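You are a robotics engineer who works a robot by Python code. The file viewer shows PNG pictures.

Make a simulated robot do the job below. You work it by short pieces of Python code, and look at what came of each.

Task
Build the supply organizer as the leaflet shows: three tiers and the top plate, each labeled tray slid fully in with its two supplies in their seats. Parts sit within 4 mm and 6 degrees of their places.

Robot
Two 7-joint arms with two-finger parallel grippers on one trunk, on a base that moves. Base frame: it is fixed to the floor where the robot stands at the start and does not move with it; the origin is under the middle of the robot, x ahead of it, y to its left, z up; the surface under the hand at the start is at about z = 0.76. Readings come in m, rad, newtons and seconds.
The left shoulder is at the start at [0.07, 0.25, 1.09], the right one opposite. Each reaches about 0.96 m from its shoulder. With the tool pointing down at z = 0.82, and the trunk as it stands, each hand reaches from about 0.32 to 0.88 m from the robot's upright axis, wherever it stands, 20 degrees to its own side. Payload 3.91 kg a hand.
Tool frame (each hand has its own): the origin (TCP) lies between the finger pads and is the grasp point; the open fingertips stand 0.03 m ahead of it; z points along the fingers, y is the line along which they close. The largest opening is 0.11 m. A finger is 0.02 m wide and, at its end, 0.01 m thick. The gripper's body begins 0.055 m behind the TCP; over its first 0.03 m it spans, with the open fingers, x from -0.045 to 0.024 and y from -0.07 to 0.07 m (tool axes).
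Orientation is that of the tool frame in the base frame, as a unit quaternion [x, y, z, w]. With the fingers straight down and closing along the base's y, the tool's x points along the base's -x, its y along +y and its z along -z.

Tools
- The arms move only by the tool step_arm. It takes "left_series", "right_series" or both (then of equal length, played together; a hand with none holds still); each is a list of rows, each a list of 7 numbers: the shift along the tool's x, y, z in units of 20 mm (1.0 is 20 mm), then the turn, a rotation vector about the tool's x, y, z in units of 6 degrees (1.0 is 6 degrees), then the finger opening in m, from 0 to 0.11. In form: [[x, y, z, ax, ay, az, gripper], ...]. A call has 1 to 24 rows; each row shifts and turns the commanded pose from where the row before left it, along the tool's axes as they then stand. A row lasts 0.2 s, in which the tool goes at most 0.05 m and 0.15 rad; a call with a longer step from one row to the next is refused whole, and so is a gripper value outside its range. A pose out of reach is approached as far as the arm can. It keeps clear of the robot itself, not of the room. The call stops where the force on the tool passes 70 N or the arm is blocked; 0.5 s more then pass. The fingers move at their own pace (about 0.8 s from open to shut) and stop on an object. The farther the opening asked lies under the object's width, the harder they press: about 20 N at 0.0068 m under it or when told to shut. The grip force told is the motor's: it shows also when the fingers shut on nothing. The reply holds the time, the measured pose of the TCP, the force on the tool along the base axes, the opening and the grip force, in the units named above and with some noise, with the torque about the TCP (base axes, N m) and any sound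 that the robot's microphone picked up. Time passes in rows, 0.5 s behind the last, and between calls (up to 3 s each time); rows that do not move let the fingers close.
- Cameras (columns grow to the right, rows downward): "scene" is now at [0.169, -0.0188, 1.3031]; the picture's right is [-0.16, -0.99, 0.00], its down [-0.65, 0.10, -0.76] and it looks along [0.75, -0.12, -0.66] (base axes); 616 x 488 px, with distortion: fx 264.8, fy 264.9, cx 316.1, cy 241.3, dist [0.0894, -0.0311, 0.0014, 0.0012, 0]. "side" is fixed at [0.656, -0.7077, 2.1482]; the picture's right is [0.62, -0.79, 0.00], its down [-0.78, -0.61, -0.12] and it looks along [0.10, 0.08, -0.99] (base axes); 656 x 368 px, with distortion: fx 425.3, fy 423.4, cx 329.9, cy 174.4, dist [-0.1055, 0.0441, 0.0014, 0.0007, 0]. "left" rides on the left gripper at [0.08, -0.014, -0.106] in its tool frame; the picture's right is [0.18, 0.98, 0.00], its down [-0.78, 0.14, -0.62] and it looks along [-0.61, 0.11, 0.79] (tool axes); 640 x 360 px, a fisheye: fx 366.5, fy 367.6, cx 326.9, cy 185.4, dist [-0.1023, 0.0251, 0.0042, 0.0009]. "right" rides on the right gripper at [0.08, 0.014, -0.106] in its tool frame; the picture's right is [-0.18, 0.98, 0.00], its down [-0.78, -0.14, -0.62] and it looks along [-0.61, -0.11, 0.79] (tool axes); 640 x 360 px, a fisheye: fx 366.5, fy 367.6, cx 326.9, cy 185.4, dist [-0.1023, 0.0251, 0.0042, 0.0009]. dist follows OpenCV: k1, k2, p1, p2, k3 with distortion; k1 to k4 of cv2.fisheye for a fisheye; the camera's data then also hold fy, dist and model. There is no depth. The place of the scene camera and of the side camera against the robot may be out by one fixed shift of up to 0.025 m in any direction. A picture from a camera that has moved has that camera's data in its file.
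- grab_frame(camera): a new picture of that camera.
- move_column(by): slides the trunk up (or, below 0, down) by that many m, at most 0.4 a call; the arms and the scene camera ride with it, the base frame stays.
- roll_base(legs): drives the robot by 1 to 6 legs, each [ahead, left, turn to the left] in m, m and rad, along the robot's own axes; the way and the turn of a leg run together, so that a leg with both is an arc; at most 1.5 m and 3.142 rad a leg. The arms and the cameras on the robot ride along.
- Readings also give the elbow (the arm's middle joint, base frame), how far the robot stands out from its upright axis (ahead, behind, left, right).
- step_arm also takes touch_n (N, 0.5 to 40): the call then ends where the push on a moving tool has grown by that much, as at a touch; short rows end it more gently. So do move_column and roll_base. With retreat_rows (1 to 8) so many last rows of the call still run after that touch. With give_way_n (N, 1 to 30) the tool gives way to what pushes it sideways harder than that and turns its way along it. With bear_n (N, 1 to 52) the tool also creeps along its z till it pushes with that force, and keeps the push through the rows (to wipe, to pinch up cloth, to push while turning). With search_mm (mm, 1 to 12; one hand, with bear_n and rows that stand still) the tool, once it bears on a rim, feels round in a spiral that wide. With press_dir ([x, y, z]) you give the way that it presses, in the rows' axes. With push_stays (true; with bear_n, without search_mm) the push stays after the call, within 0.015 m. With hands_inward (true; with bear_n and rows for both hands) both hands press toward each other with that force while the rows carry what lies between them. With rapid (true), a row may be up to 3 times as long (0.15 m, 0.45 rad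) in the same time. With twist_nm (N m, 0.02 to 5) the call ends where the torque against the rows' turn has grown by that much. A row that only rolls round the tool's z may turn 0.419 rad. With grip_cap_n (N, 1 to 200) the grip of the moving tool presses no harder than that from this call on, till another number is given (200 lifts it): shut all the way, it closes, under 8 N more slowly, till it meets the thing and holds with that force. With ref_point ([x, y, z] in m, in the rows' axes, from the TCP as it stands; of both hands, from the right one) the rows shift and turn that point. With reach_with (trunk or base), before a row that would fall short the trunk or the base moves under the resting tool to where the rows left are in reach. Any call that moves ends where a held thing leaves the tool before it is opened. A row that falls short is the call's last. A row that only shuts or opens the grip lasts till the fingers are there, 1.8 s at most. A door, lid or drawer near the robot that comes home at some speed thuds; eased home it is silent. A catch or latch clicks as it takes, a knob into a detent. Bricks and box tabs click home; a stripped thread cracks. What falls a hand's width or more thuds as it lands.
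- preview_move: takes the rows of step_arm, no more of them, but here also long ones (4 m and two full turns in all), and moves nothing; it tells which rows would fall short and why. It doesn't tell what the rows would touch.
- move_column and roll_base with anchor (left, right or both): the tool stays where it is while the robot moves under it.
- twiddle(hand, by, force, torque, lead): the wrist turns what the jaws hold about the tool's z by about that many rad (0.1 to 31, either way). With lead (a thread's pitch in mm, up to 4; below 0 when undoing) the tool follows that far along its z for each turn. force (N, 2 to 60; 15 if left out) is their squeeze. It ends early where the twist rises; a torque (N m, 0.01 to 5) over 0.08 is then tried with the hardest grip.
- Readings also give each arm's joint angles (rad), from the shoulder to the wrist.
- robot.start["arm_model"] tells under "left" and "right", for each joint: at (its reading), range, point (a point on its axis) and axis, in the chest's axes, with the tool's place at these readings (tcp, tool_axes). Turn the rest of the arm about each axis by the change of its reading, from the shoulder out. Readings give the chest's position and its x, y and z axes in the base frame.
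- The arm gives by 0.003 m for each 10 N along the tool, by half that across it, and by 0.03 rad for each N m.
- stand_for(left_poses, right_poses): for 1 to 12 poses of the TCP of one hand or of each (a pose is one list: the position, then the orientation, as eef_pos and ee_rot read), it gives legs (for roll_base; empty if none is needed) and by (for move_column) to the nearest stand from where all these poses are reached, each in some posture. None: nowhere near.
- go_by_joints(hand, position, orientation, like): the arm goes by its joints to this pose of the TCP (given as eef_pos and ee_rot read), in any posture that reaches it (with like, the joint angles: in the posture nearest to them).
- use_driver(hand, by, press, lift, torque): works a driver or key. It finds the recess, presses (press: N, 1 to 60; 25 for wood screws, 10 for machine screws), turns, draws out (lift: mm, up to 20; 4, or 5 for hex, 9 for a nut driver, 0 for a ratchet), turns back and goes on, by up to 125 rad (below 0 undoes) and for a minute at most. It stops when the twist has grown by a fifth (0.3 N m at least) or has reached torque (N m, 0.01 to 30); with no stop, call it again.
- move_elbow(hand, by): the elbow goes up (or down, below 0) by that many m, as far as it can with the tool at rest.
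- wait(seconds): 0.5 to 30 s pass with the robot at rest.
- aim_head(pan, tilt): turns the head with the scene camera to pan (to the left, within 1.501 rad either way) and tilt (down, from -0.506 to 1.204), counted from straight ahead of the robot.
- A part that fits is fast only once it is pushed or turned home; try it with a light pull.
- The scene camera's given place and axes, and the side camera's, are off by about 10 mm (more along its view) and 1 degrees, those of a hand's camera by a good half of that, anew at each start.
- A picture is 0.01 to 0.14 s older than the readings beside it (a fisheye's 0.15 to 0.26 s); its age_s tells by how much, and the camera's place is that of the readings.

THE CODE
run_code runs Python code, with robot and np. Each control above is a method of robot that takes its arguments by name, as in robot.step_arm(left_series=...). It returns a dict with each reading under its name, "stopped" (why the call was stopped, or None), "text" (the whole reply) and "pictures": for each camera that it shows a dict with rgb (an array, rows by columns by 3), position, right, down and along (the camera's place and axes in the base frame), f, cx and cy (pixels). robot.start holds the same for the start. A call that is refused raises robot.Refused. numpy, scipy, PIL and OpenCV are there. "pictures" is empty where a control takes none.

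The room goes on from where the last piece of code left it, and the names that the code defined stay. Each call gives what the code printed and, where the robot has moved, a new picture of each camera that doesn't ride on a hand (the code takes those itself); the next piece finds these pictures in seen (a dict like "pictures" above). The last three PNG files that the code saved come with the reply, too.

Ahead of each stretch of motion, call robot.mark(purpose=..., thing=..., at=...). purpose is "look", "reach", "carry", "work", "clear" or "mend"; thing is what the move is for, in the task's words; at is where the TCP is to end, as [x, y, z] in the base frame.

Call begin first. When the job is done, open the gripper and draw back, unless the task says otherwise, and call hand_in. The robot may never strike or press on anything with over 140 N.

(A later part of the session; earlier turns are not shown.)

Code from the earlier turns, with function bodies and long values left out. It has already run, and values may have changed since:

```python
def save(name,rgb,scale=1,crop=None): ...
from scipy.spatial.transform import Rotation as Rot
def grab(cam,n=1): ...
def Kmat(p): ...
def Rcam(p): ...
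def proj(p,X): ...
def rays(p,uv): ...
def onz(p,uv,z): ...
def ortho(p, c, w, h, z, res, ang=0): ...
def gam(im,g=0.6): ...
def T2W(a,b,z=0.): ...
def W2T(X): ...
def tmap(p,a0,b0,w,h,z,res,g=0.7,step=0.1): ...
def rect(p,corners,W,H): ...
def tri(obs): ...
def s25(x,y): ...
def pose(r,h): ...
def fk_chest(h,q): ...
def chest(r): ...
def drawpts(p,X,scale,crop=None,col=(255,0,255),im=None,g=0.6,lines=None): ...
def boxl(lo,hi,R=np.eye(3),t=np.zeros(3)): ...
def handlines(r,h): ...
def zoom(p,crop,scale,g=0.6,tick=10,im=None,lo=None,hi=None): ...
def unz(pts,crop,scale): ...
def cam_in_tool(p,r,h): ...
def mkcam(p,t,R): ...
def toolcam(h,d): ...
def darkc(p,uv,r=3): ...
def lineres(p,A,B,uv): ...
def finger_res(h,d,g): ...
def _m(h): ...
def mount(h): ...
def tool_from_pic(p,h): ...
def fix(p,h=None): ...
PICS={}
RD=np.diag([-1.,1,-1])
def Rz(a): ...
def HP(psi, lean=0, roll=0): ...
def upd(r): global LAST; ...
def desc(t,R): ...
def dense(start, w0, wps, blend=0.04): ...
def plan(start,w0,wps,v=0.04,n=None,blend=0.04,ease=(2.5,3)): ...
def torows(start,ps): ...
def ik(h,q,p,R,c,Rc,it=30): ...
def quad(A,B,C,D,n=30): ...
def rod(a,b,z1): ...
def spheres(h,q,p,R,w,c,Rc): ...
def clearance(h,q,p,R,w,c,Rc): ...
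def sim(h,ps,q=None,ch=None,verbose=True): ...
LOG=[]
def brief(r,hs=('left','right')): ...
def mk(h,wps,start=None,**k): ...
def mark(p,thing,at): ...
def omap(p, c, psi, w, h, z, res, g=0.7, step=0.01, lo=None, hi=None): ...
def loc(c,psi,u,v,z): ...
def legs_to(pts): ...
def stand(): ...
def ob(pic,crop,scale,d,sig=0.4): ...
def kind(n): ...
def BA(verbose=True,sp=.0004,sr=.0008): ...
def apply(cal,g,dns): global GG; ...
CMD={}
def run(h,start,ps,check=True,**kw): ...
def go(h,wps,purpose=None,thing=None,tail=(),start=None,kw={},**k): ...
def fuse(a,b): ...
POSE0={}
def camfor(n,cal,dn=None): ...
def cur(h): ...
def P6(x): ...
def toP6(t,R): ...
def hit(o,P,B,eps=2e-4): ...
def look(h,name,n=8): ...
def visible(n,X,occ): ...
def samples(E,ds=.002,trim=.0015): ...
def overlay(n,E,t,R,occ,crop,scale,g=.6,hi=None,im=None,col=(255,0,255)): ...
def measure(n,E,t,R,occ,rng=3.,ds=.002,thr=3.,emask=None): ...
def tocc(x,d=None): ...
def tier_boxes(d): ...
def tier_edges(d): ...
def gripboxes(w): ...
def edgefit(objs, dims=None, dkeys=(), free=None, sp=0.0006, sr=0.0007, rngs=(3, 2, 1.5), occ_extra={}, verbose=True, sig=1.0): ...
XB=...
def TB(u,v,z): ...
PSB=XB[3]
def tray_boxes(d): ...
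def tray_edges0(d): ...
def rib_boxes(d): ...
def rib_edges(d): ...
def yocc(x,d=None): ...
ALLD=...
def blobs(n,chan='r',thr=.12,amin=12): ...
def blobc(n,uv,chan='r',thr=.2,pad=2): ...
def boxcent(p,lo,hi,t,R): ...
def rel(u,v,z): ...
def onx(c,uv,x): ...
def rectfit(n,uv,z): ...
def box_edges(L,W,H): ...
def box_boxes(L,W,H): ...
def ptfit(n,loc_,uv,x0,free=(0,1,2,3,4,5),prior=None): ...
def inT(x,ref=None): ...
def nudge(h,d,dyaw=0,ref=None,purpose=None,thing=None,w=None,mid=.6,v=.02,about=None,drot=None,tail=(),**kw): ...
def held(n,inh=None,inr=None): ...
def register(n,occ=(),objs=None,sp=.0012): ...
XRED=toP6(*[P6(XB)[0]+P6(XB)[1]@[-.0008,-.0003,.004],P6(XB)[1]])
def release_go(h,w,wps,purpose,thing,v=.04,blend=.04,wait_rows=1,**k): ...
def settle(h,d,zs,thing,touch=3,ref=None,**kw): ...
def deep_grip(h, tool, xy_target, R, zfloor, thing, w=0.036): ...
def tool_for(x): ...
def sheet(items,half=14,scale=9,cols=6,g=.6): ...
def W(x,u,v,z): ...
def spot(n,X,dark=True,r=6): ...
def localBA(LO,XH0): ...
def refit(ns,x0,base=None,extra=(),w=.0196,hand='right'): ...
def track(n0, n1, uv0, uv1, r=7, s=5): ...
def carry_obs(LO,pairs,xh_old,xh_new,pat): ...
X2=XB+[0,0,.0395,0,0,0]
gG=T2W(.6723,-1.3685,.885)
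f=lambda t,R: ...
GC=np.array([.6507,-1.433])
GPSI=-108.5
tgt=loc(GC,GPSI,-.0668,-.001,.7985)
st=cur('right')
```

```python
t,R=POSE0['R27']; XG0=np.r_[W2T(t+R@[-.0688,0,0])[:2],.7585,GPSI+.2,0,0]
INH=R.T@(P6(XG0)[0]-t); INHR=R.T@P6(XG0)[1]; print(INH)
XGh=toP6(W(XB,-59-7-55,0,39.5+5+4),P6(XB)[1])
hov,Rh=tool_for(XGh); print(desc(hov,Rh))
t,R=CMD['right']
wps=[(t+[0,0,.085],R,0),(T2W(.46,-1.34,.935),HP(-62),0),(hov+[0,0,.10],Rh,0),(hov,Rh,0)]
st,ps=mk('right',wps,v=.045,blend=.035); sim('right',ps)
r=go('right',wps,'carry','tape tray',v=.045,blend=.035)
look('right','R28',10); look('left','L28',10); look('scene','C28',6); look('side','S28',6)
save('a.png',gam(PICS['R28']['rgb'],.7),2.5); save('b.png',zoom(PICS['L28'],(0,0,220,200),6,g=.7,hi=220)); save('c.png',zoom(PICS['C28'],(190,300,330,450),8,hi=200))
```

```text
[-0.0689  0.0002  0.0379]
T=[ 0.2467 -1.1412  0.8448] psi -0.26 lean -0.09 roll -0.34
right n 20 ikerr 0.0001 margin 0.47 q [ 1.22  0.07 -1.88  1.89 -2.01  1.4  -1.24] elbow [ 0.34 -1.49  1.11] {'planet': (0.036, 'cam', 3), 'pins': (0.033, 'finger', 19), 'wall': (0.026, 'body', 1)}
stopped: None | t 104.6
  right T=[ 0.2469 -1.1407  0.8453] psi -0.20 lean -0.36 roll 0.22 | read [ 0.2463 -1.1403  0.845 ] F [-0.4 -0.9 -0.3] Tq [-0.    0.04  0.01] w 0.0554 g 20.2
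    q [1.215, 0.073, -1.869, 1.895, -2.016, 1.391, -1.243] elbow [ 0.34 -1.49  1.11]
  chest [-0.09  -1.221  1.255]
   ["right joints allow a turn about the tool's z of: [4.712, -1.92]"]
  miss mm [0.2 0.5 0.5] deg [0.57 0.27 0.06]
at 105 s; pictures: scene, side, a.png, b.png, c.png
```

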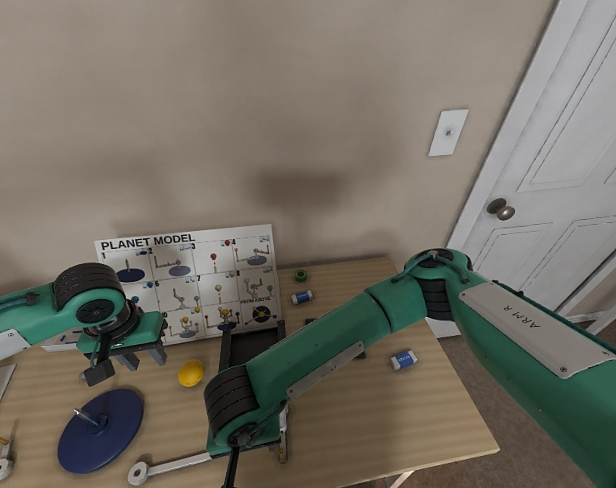

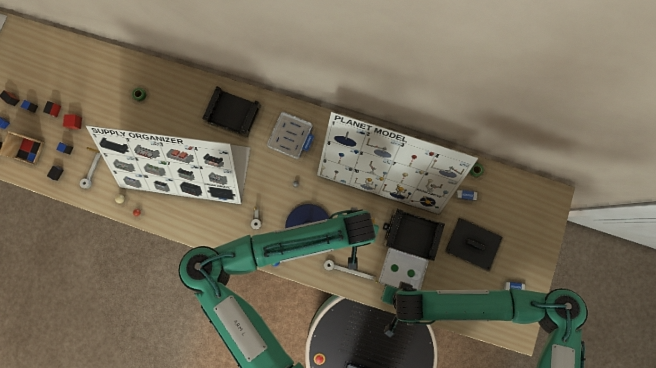

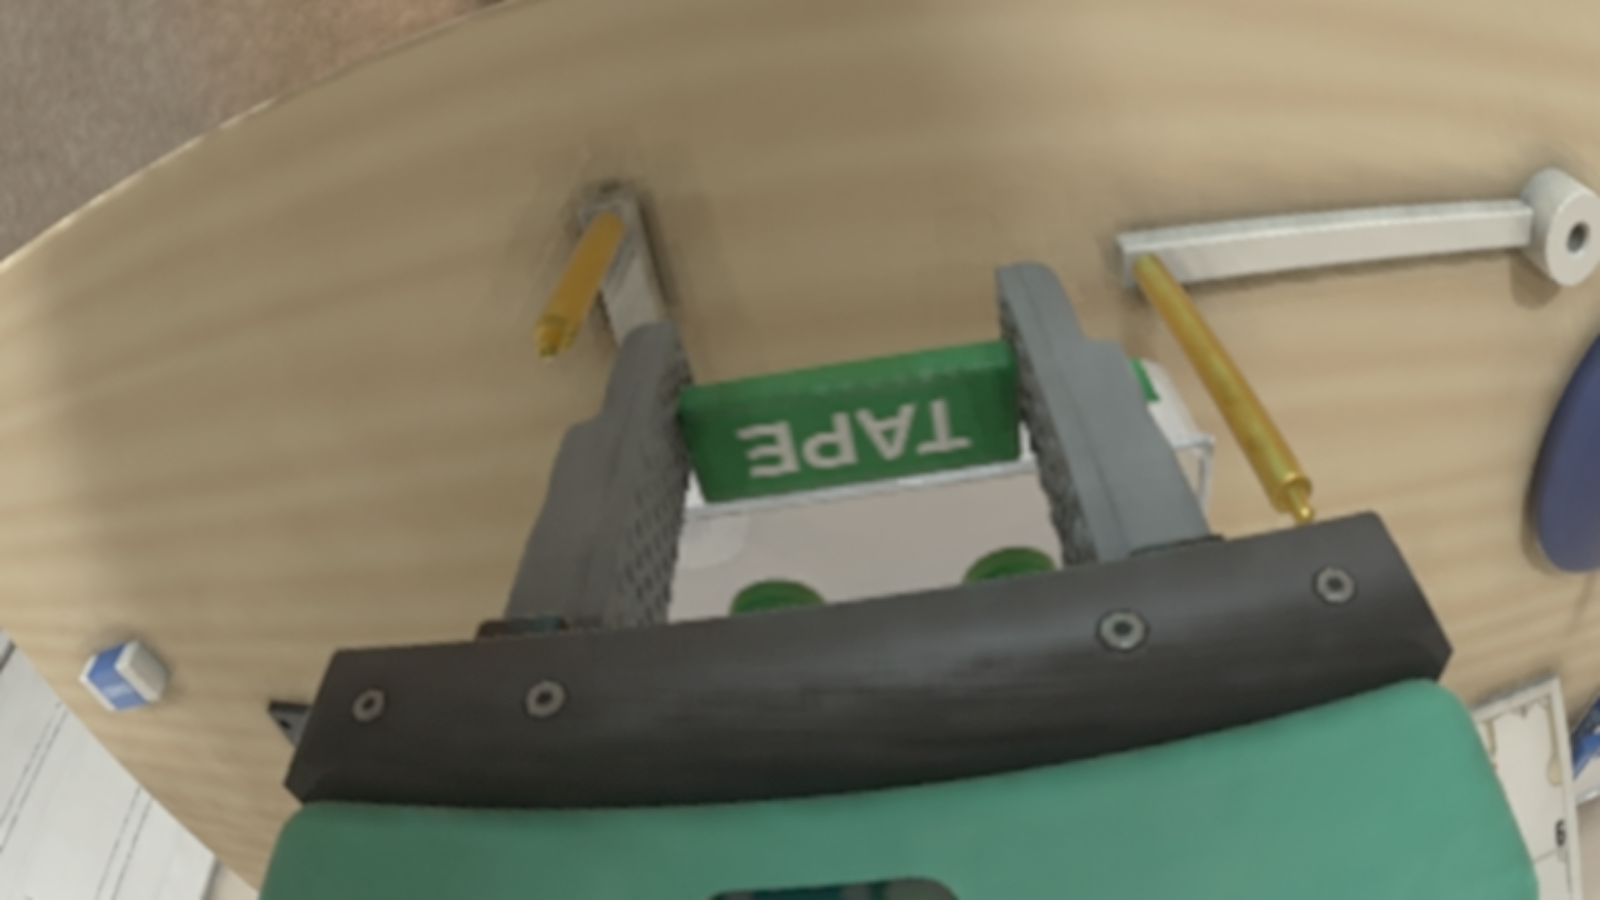

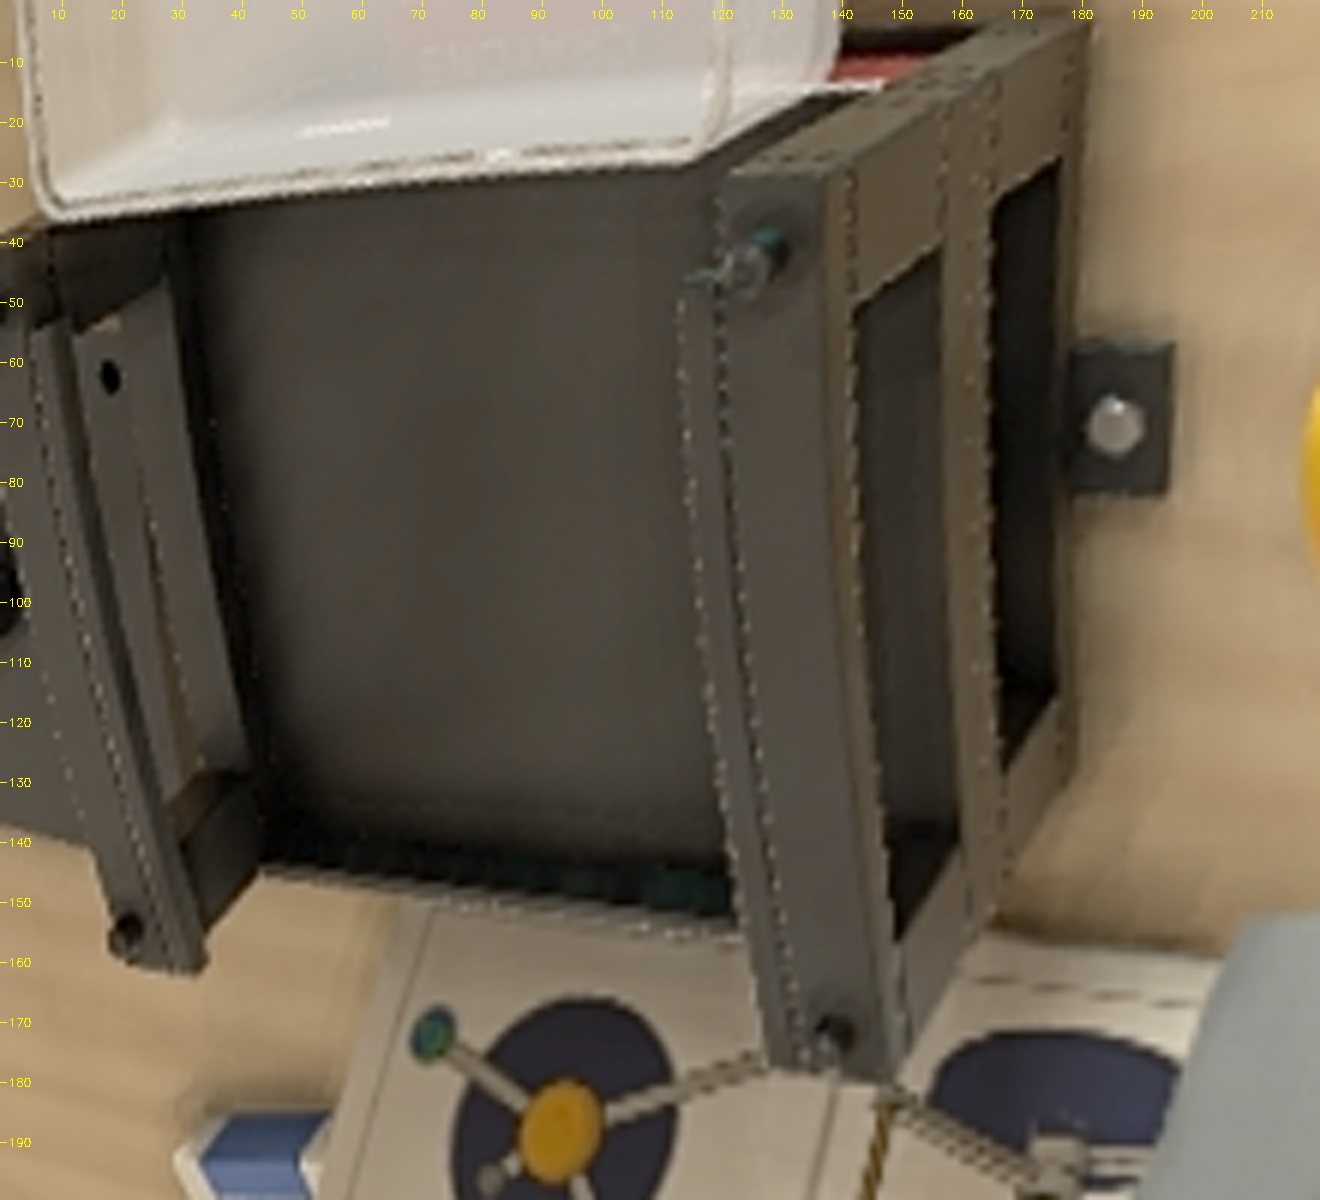

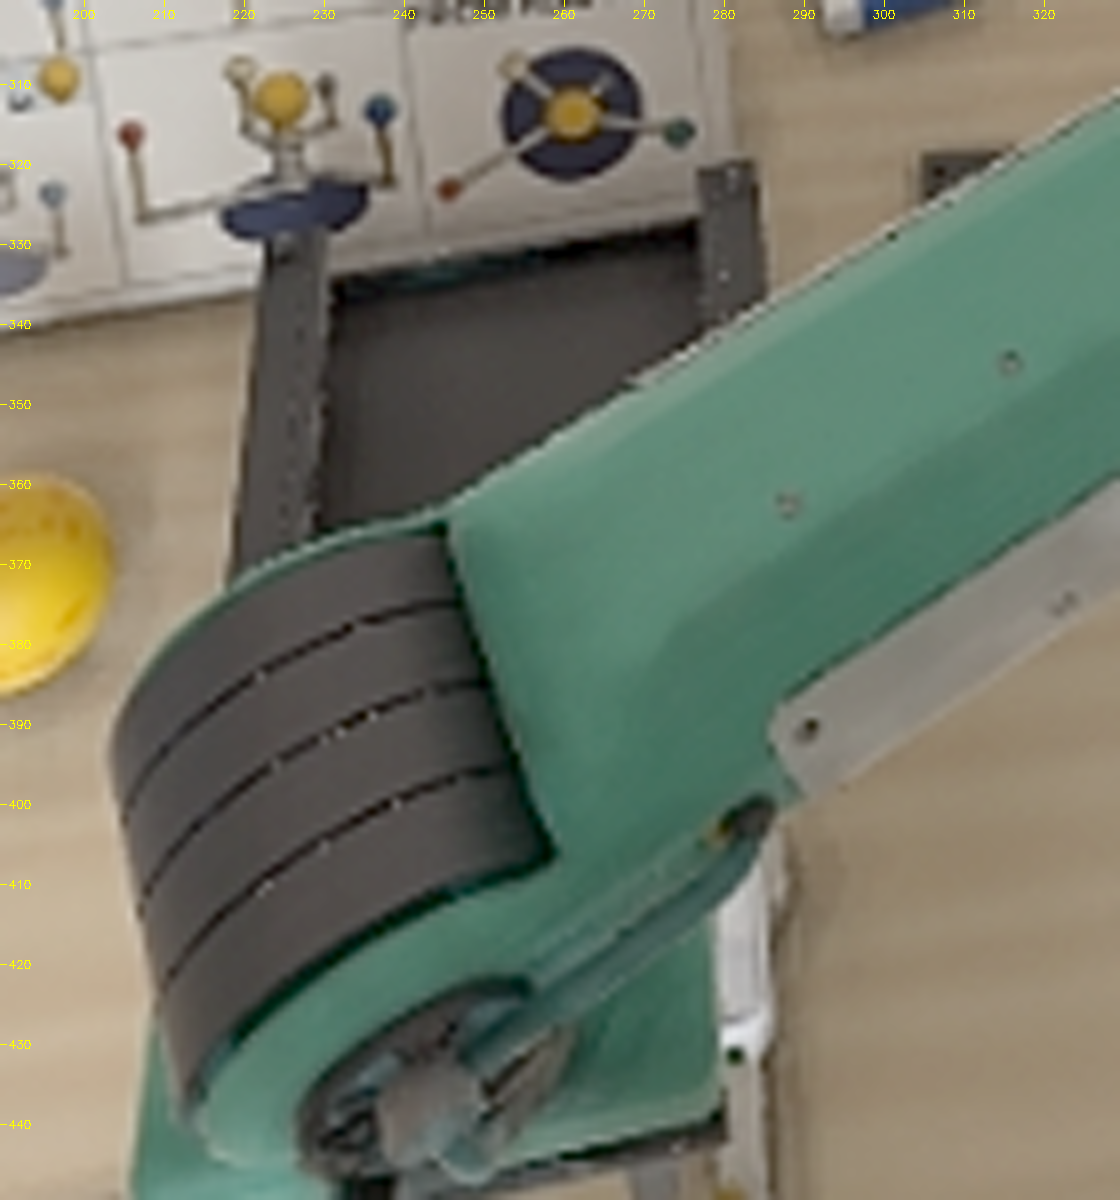

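```python
import inspect
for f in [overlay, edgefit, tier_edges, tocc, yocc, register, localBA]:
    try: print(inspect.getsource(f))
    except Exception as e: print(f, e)
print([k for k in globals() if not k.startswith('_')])
save('a.png',gam(PICS['R28']['rgb'],0.7),2)
save('b.png',zoom(PICS['L28'],(0,0,260,220),4))
```

```text
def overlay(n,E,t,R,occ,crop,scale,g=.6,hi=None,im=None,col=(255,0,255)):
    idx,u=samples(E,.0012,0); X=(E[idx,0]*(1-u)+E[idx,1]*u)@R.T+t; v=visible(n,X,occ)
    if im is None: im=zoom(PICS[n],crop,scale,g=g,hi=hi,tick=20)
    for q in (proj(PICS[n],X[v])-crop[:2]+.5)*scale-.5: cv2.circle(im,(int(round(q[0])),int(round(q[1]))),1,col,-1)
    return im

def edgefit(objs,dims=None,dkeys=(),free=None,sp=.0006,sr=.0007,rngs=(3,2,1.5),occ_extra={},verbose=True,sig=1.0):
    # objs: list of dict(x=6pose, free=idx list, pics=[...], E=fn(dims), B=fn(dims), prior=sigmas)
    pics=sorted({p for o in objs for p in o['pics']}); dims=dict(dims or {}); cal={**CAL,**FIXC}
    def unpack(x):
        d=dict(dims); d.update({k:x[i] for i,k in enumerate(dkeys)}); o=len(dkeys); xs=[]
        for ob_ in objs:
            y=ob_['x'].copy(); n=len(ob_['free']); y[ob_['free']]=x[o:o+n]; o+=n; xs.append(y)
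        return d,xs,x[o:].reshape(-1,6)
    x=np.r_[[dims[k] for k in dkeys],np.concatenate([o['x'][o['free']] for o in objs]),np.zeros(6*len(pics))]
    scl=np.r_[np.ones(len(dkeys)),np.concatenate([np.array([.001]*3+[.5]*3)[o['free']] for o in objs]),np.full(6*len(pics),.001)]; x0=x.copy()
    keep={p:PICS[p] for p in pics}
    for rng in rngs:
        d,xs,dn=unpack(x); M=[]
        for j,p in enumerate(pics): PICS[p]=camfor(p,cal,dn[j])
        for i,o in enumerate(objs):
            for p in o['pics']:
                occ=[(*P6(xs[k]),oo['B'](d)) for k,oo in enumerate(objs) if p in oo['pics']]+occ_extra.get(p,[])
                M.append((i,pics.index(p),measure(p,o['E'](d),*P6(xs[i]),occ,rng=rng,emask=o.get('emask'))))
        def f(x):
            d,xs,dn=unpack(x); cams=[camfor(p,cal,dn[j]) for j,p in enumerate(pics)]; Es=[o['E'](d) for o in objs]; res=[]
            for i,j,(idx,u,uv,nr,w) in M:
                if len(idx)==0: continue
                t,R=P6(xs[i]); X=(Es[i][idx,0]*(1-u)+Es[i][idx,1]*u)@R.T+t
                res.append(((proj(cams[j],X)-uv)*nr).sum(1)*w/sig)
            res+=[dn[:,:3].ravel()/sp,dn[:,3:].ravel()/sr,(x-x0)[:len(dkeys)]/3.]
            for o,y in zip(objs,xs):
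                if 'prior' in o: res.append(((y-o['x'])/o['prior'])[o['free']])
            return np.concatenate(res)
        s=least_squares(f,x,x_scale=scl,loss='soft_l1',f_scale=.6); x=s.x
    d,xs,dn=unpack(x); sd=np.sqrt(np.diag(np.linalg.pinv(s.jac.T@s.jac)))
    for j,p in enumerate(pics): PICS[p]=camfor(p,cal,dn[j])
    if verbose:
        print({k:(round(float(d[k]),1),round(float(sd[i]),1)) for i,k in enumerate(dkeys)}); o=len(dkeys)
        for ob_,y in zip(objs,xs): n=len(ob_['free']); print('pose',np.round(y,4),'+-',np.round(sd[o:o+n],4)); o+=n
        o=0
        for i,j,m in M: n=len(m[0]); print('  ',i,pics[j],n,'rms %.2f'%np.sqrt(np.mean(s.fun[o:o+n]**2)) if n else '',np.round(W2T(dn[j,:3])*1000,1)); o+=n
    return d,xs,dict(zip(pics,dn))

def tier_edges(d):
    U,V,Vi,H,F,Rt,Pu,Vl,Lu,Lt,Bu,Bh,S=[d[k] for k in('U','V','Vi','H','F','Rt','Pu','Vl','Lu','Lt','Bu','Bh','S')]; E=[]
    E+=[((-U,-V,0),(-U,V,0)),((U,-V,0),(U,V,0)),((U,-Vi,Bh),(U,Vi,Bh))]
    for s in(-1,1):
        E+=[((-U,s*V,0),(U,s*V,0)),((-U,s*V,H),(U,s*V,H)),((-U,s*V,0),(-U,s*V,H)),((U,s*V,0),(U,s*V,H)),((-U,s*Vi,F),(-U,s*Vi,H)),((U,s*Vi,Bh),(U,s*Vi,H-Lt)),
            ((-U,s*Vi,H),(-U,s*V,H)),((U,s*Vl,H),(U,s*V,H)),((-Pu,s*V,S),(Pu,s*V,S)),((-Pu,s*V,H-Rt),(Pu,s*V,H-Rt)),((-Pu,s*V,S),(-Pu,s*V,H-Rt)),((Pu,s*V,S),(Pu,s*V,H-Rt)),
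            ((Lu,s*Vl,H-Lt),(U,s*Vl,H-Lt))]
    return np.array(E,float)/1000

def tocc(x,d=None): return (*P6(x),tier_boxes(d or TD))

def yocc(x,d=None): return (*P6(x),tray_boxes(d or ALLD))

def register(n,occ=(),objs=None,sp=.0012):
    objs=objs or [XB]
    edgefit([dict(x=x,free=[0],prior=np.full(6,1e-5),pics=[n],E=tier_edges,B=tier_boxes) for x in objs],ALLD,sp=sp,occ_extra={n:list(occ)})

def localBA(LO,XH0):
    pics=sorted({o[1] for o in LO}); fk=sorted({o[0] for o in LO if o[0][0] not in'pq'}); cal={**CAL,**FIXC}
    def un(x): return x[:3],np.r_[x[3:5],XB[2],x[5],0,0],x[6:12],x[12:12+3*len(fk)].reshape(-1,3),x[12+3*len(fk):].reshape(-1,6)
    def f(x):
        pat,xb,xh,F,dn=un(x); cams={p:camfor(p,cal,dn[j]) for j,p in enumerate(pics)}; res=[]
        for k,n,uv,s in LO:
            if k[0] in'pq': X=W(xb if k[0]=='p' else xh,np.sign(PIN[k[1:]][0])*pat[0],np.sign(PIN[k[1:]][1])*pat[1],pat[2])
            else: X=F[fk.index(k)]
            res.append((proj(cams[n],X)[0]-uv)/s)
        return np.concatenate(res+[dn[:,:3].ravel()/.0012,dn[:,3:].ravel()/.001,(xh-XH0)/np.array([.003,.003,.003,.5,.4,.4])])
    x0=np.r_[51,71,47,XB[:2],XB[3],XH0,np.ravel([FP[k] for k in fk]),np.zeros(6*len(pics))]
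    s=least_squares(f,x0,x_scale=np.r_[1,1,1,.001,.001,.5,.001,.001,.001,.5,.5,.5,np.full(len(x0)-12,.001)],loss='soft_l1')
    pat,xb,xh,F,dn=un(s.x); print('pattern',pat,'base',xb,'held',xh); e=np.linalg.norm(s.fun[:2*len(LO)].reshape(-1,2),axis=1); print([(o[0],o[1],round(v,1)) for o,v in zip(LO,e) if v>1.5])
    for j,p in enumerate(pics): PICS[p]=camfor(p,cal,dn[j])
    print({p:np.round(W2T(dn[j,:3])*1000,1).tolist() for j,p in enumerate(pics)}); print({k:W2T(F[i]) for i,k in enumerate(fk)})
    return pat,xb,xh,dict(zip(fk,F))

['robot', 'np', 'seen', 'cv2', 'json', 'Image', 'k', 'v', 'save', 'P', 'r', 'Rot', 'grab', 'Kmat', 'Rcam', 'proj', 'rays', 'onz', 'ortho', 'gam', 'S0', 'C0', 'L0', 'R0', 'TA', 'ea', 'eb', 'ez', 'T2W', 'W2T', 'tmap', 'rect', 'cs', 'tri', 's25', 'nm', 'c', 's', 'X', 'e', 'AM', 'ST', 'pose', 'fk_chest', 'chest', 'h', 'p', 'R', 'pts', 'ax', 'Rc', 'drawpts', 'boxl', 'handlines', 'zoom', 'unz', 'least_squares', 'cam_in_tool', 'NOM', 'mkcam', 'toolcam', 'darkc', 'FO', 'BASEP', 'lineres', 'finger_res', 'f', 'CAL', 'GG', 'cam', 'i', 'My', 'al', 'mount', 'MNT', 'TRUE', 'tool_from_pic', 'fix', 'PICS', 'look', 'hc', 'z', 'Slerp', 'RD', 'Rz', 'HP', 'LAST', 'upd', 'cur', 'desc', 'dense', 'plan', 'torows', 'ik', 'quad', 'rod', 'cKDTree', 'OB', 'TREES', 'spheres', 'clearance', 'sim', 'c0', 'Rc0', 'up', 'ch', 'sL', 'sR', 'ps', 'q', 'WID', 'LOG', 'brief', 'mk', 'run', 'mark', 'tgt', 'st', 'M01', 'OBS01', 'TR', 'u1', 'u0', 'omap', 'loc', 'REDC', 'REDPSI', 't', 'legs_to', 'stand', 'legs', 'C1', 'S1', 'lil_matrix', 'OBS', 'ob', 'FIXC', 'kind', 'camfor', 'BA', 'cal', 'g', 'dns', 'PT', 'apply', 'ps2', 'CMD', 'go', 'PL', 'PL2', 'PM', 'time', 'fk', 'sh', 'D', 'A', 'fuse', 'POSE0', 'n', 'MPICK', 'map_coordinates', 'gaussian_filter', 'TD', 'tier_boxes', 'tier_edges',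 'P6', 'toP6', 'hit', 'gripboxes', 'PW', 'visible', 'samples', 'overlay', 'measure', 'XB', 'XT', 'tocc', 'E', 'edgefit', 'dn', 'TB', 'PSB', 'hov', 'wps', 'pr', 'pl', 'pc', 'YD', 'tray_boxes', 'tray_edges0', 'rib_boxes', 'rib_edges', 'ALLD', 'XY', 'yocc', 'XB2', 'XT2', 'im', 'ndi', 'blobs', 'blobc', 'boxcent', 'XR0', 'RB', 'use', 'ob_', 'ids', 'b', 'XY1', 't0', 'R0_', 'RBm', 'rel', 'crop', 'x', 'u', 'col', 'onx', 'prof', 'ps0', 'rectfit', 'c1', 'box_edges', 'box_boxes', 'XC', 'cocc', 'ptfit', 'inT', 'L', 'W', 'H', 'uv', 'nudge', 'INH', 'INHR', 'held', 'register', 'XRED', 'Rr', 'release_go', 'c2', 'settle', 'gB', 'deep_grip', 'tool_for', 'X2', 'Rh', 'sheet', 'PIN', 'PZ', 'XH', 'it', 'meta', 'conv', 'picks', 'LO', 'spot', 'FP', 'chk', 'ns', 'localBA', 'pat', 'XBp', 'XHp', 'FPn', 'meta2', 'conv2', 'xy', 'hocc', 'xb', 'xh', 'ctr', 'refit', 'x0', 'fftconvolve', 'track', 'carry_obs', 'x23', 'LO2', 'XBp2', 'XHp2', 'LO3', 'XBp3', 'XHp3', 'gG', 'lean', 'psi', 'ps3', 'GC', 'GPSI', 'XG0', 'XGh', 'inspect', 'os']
at 105 s; pictures: a.png, b.png
```

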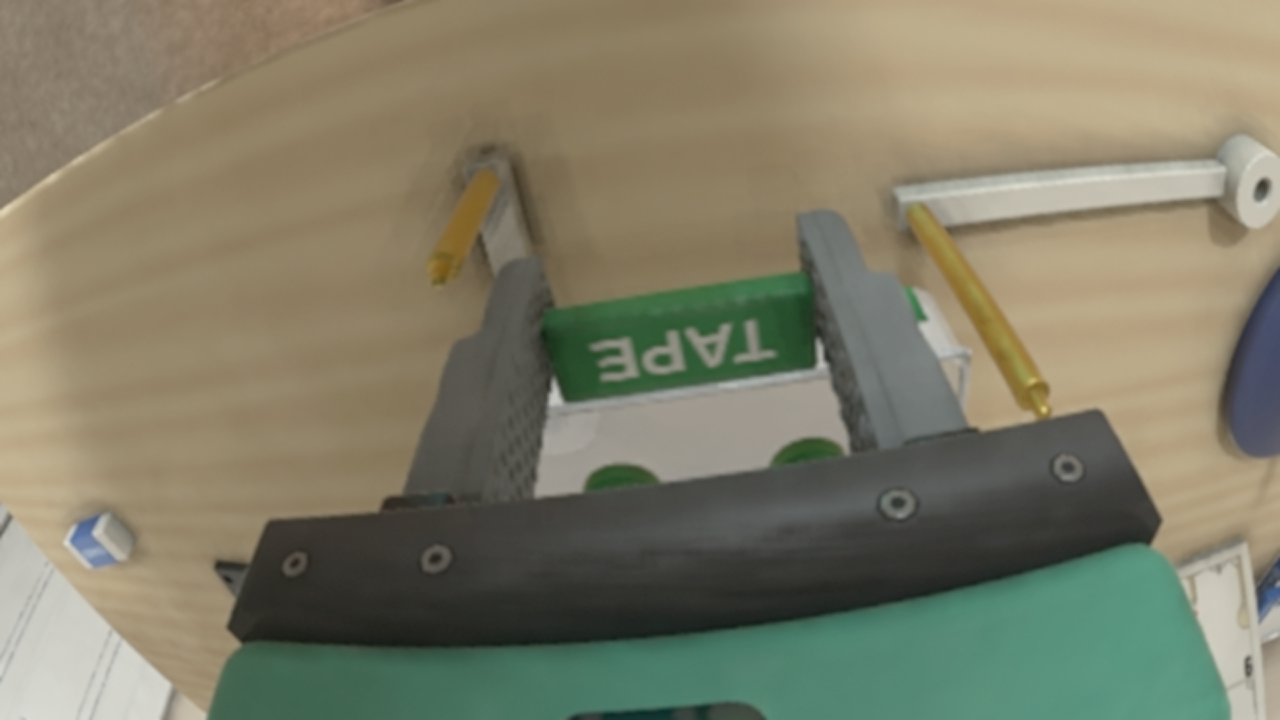

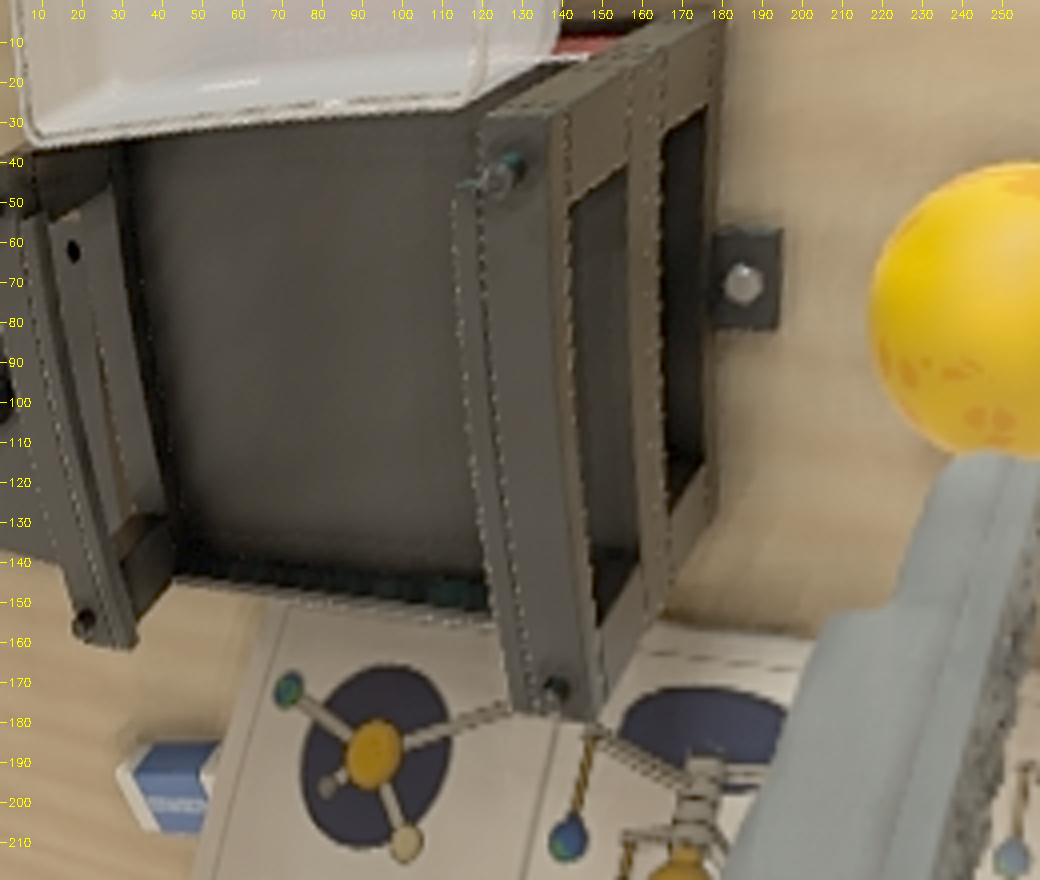

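```python
print(ALLD, XGh, held('R28'), X2)
xg=held('R28')
occ=[tocc(XB),tocc(X2),yocc(xg),yocc(XRED)]
crop=(0,0,200,190)
im=overlay('L28',tier_edges(ALLD),*P6(X2),occ,crop,5,g=.7)
im=overlay('L28',tier_edges(ALLD),*P6(XB),occ,crop,5,im=im,col=(0,255,255))
im=overlay('L28',tray_edges0(ALLD),*P6(xg),occ,crop,5,im=im,col=(255,0,0))
save('a.png',im)
```

```text
{'U': np.float64(59.42710812832359), 'V': np.float64(77.59485770462916), 'Vi': np.float64(64.21416333791342), 'H': np.float64(40.09120886161641), 'F': 4.0, 'Rt': np.float64(6.868142634512681), 'Pu': np.float64(41.83151226225085), 'Vl': np.float64(57.361219120885615), 'Lu': -47.0, 'Lt': np.float64(2.8281581302170524), 'Bu': 54.0, 'Bh': np.float64(11.77884174481237), 'S': np.float64(8.52840527915699), 'tU': 55.0, 'tV': 62.0, 'tH': 30.5, 'tF': 3.5, 'rH': 9.0, 'r1': 7.55, 'r2': 46.0, 'rU': 27.0, 'sU': 48.0, 'hV': 27.6, 'hZ': 28.0, 'hZ0': 15.0, 'hU': 71.0} [ 0.3155 -1.1415  0.8068 -0.257   0.      0.    ] [ 0.3155 -1.1405  0.807  -0.2002  0.2729  0.568 ] [ 0.4365 -1.142   0.7978 -0.257   0.      0.    ]
at 105 s; pictures: a.png
```

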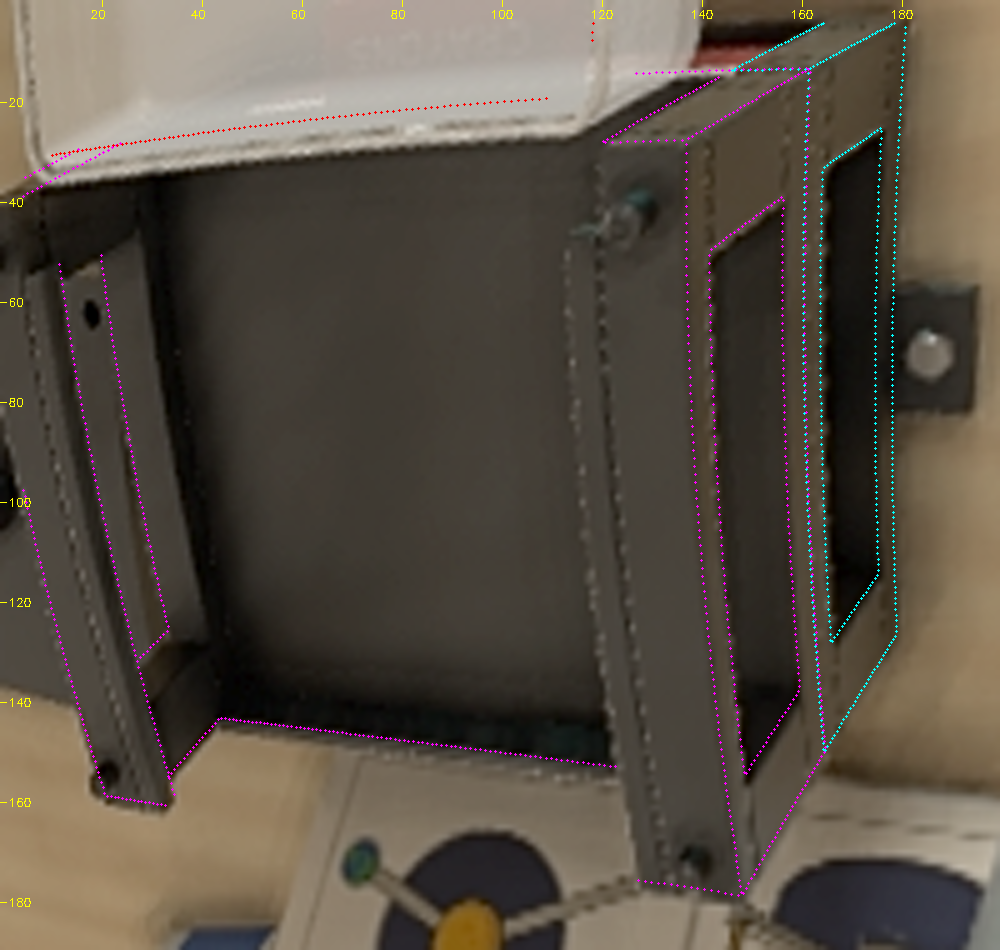

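```python
print([(k,np.round(W2T(PICS[k]['tool'][0]),3).tolist()) for k in PICS if k[0]=='R'])
register('L28',[yocc(xg),yocc(XRED)],[XB,X2])
d,xs,dn=edgefit([dict(x=xg.copy(),free=[0,1,3],prior=np.array([.005,.003,.002,.5,.5,.5]),pics=['L28'],E=tray_edges0,B=tray_boxes)],ALLD,sp=1e-5,sr=1e-5,rngs=(7,4,2),occ_extra={'L28':[tocc(XB),tocc(X2)]})
xg2=xs[0]
occ=[tocc(XB),tocc(X2),yocc(xg2),yocc(XRED)]
crop=(0,0,200,100)
im=overlay('L28',tier_edges(ALLD),*P6(X2),occ,crop,6,g=.9)
im=overlay('L28',tray_edges0(ALLD),*P6(xg2),occ,crop,6,im=im,col=(255,0,0))
save('a.png',np.vstack([im,zoom(PICS['L28'],crop,6,g=1.3)]))
crop=(230,90,520,270)
im=overlay('R28',tray_edges0(ALLD),*P6(xg),[yocc(xg)],crop,4,col=(255,0,0))
save('b.png',im)
print(XRED)
```

```text
[('R0', [0.404, -0.48, 1.074]), ('R4', [0.446, -1.541, 1.234]), ('R5', [0.273, -1.114, 0.963]), ('R6', [0.265, -1.094, 0.835]), ('R7', [0.244, -1.169, 0.916]), ('R7b', [0.243, -1.168, 0.916]), ('R8', [0.233, -1.192, 0.813]), ('R9', [0.346, -1.361, 0.926]), ('R10', [0.346, -1.36, 0.926]), ('R11', [0.346, -1.359, 0.928]), ('R12', [0.345, -1.359, 0.927]), ('R13', [0.235, -1.191, 0.812]), ('R14', [0.496, -1.527, 0.891]), ('R17', [0.492, -1.527, 0.797]), ('R18', [0.435, -1.167, 0.843]), ('R19', [0.438, -1.171, 0.814]), ('R20', [0.437, -1.169, 0.806]), ('R21', [0.276, -1.381, 0.855]), ('R22', [0.275, -1.384, 0.794]), ('R23', [0.436, -1.209, 0.851]), ('R24', [0.436, -1.211, 0.841]), ('R25', [0.437, -1.21, 0.835]), ('R26', [0.67, -1.37, 0.887]), ('R27', [0.671, -1.368, 0.796]), ('R28', [0.247, -1.141, 0.845])]
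{}
pose [ 0.4365 -1.142   0.7583 -0.257   0.      0.    ] +- [0.]
pose [ 0.4365 -1.142   0.7978 -0.257   0.      0.    ] +- [0.]
   0 L28 211 rms 0.34 [ 0.4 -1.3 -2.1]
   1 L28 432 rms 0.48 [ 0.4 -1.3 -2.1]
{}
pose [ 0.3206 -1.1396  0.807  -0.2199  0.2729  0.568 ] +- [0.0001 0.0007 0.1876]
   0 L28 64 rms 0.54 [-0. -0. -0.]
[ 0.4357 -1.1423  0.7623 -0.257   0.      0.    ]
at 105 s; pictures: a.png, b.png
```

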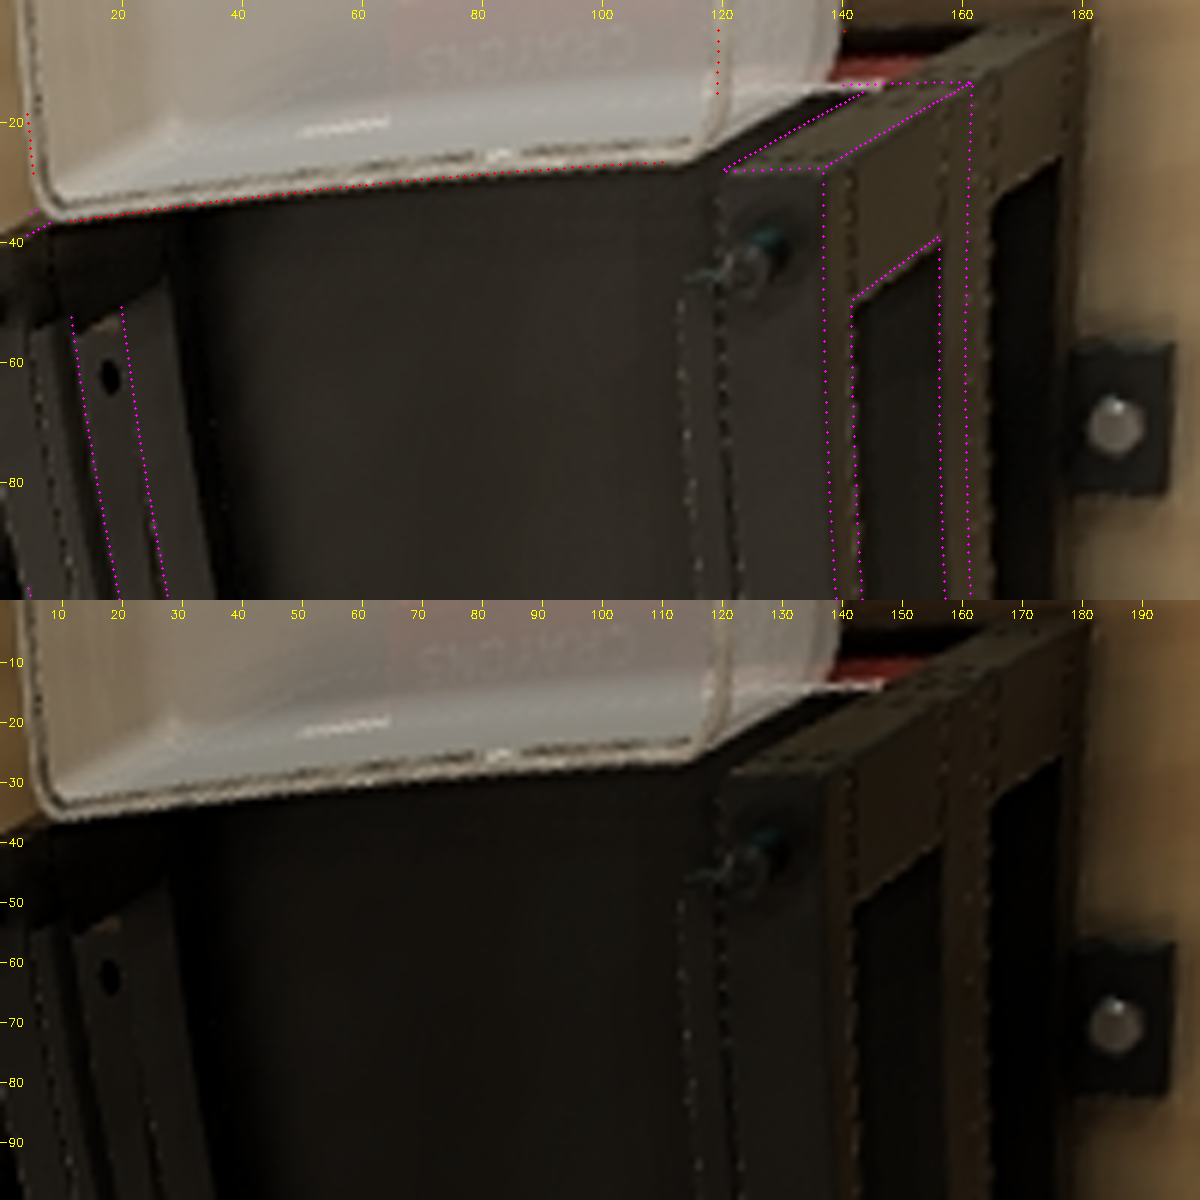

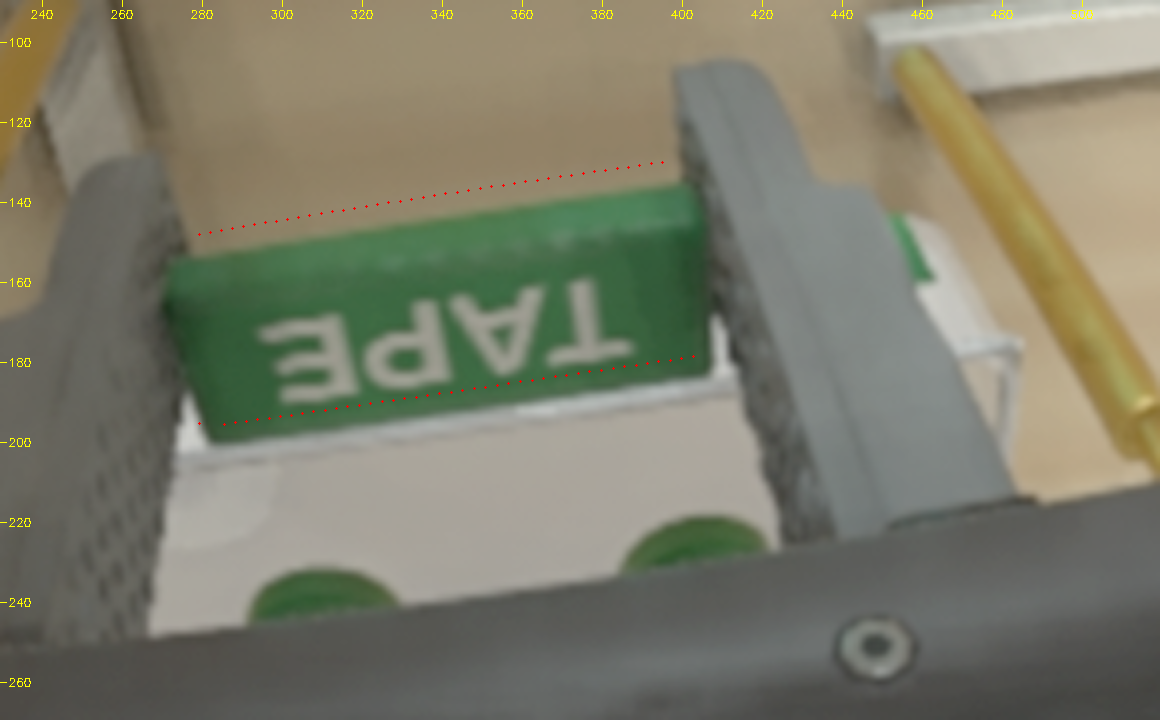

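```python
crop=(230,100,520,260)
print(XG0, PICS['R27']['tool'][0], desc(*PICS['R27']['tool']) if True else '')
im=overlay('R27',tray_edges0(ALLD),*P6(XG0),[yocc(XG0)],crop,4,col=(255,0,0))
im2=overlay('R28',tray_edges0(ALLD),*P6(xg),[yocc(xg)],crop,4,col=(255,0,0))
save('b.png',np.vstack([im,im2]))
print(INH,np.degrees(Rot.from_matrix(INHR@RD.T).as_rotvec()))
for l in LOG[-4:]: print(str(l)[:900])
```

```text
[   0.6495   -1.4332    0.7585 -108.3       0.        0.    ] [ 1.1113 -1.0424  0.7965] T=[ 0.6711 -1.3679  0.7965] psi -108.30 lean -0.09 roll -0.34
[-0.0689  0.0002  0.0379] [-0.343  -0.0877 -0.0007]
('right', array([ 0.836 , -0.9787,  0.8345]), array([[ 0.9358,  0.3524, -0.0024],
       [ 0.3524, -0.9358, -0.0107],
       [-0.006 ,  0.0092, -0.9999]]), array([ 0.8353, -0.9785,  0.8341]), [0.984, 0.179, -0.002, 0.005])
('right', array([ 1.1113, -1.0444,  0.8873]), array([[-0.0392,  0.9992,  0.0055],
       [ 0.9992,  0.0392, -0.0017],
       [-0.002 ,  0.0054, -1.    ]]), array([ 1.1112, -1.0444,  0.8866]), [0.694, 0.72, 0.002, 0.003])
('right', array([ 1.1113, -1.0424,  0.7965]), array([[-0.0419,  0.9991, -0.006 ],
       [ 0.9991,  0.0419,  0.0013],
       [ 0.0015, -0.006 , -1.    ]]), array([ 1.1109, -1.0422,  0.7966]), [0.692, 0.722, -0.002, -0.003])
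('right', array([ 0.6341, -0.9798,  0.8453]), array([[-0.9367, -0.3502, -0.0073],
       [-0.3502,  0.9367,  0.0015],
       [ 0.0063,  0.0039, -1.    ]]), array([ 0.6335, -0.9796,  0.845 ]), [-0.178, 0.984, 0.001, -0.004])
at 105 s; pictures: b.png
```

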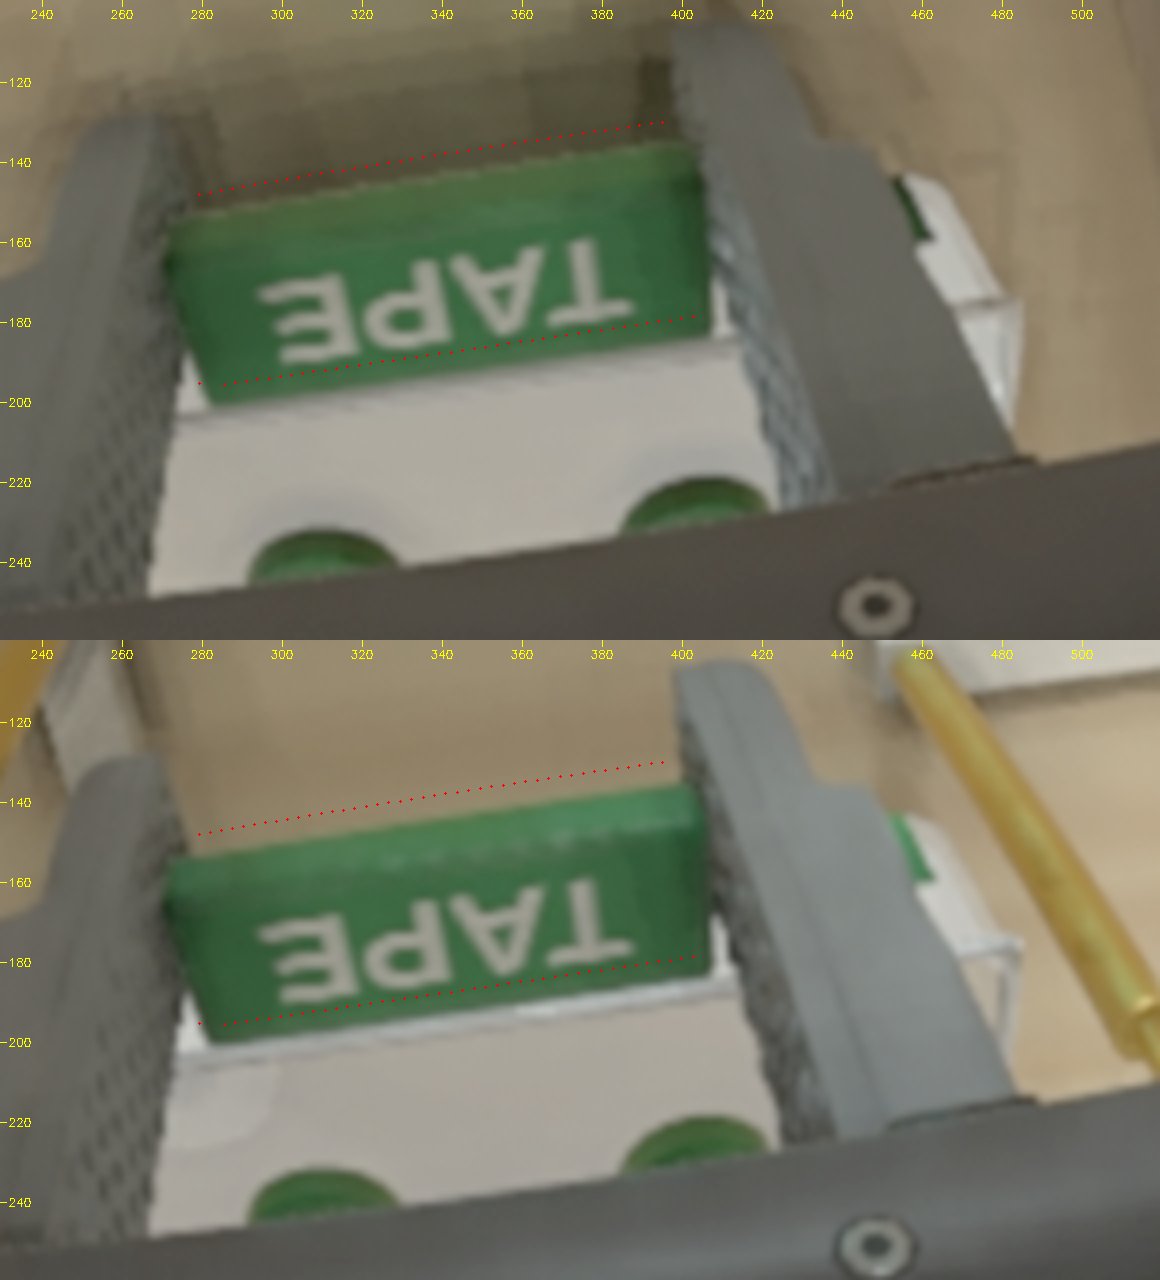

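```python
p=PICS['L28']
a=zoom(p,(0,10,36,62),16,g=.8,tick=5); b=zoom(p,(106,0,154,52),16,g=.8,tick=5)
save('a.png',np.hstack([a,b]))
# rectified on the plane of the tier top
save('b.png',omap(p,(0.378,-1.142),PSB,0.18,0.06,0.8378,0.00014,g=.8))
save('c.png',np.hstack([gam(PICS[k]['rgb'],.7) for k in('R11','R12')]))
```

```text
at 105 s; pictures: a.png, b.png, c.png
```

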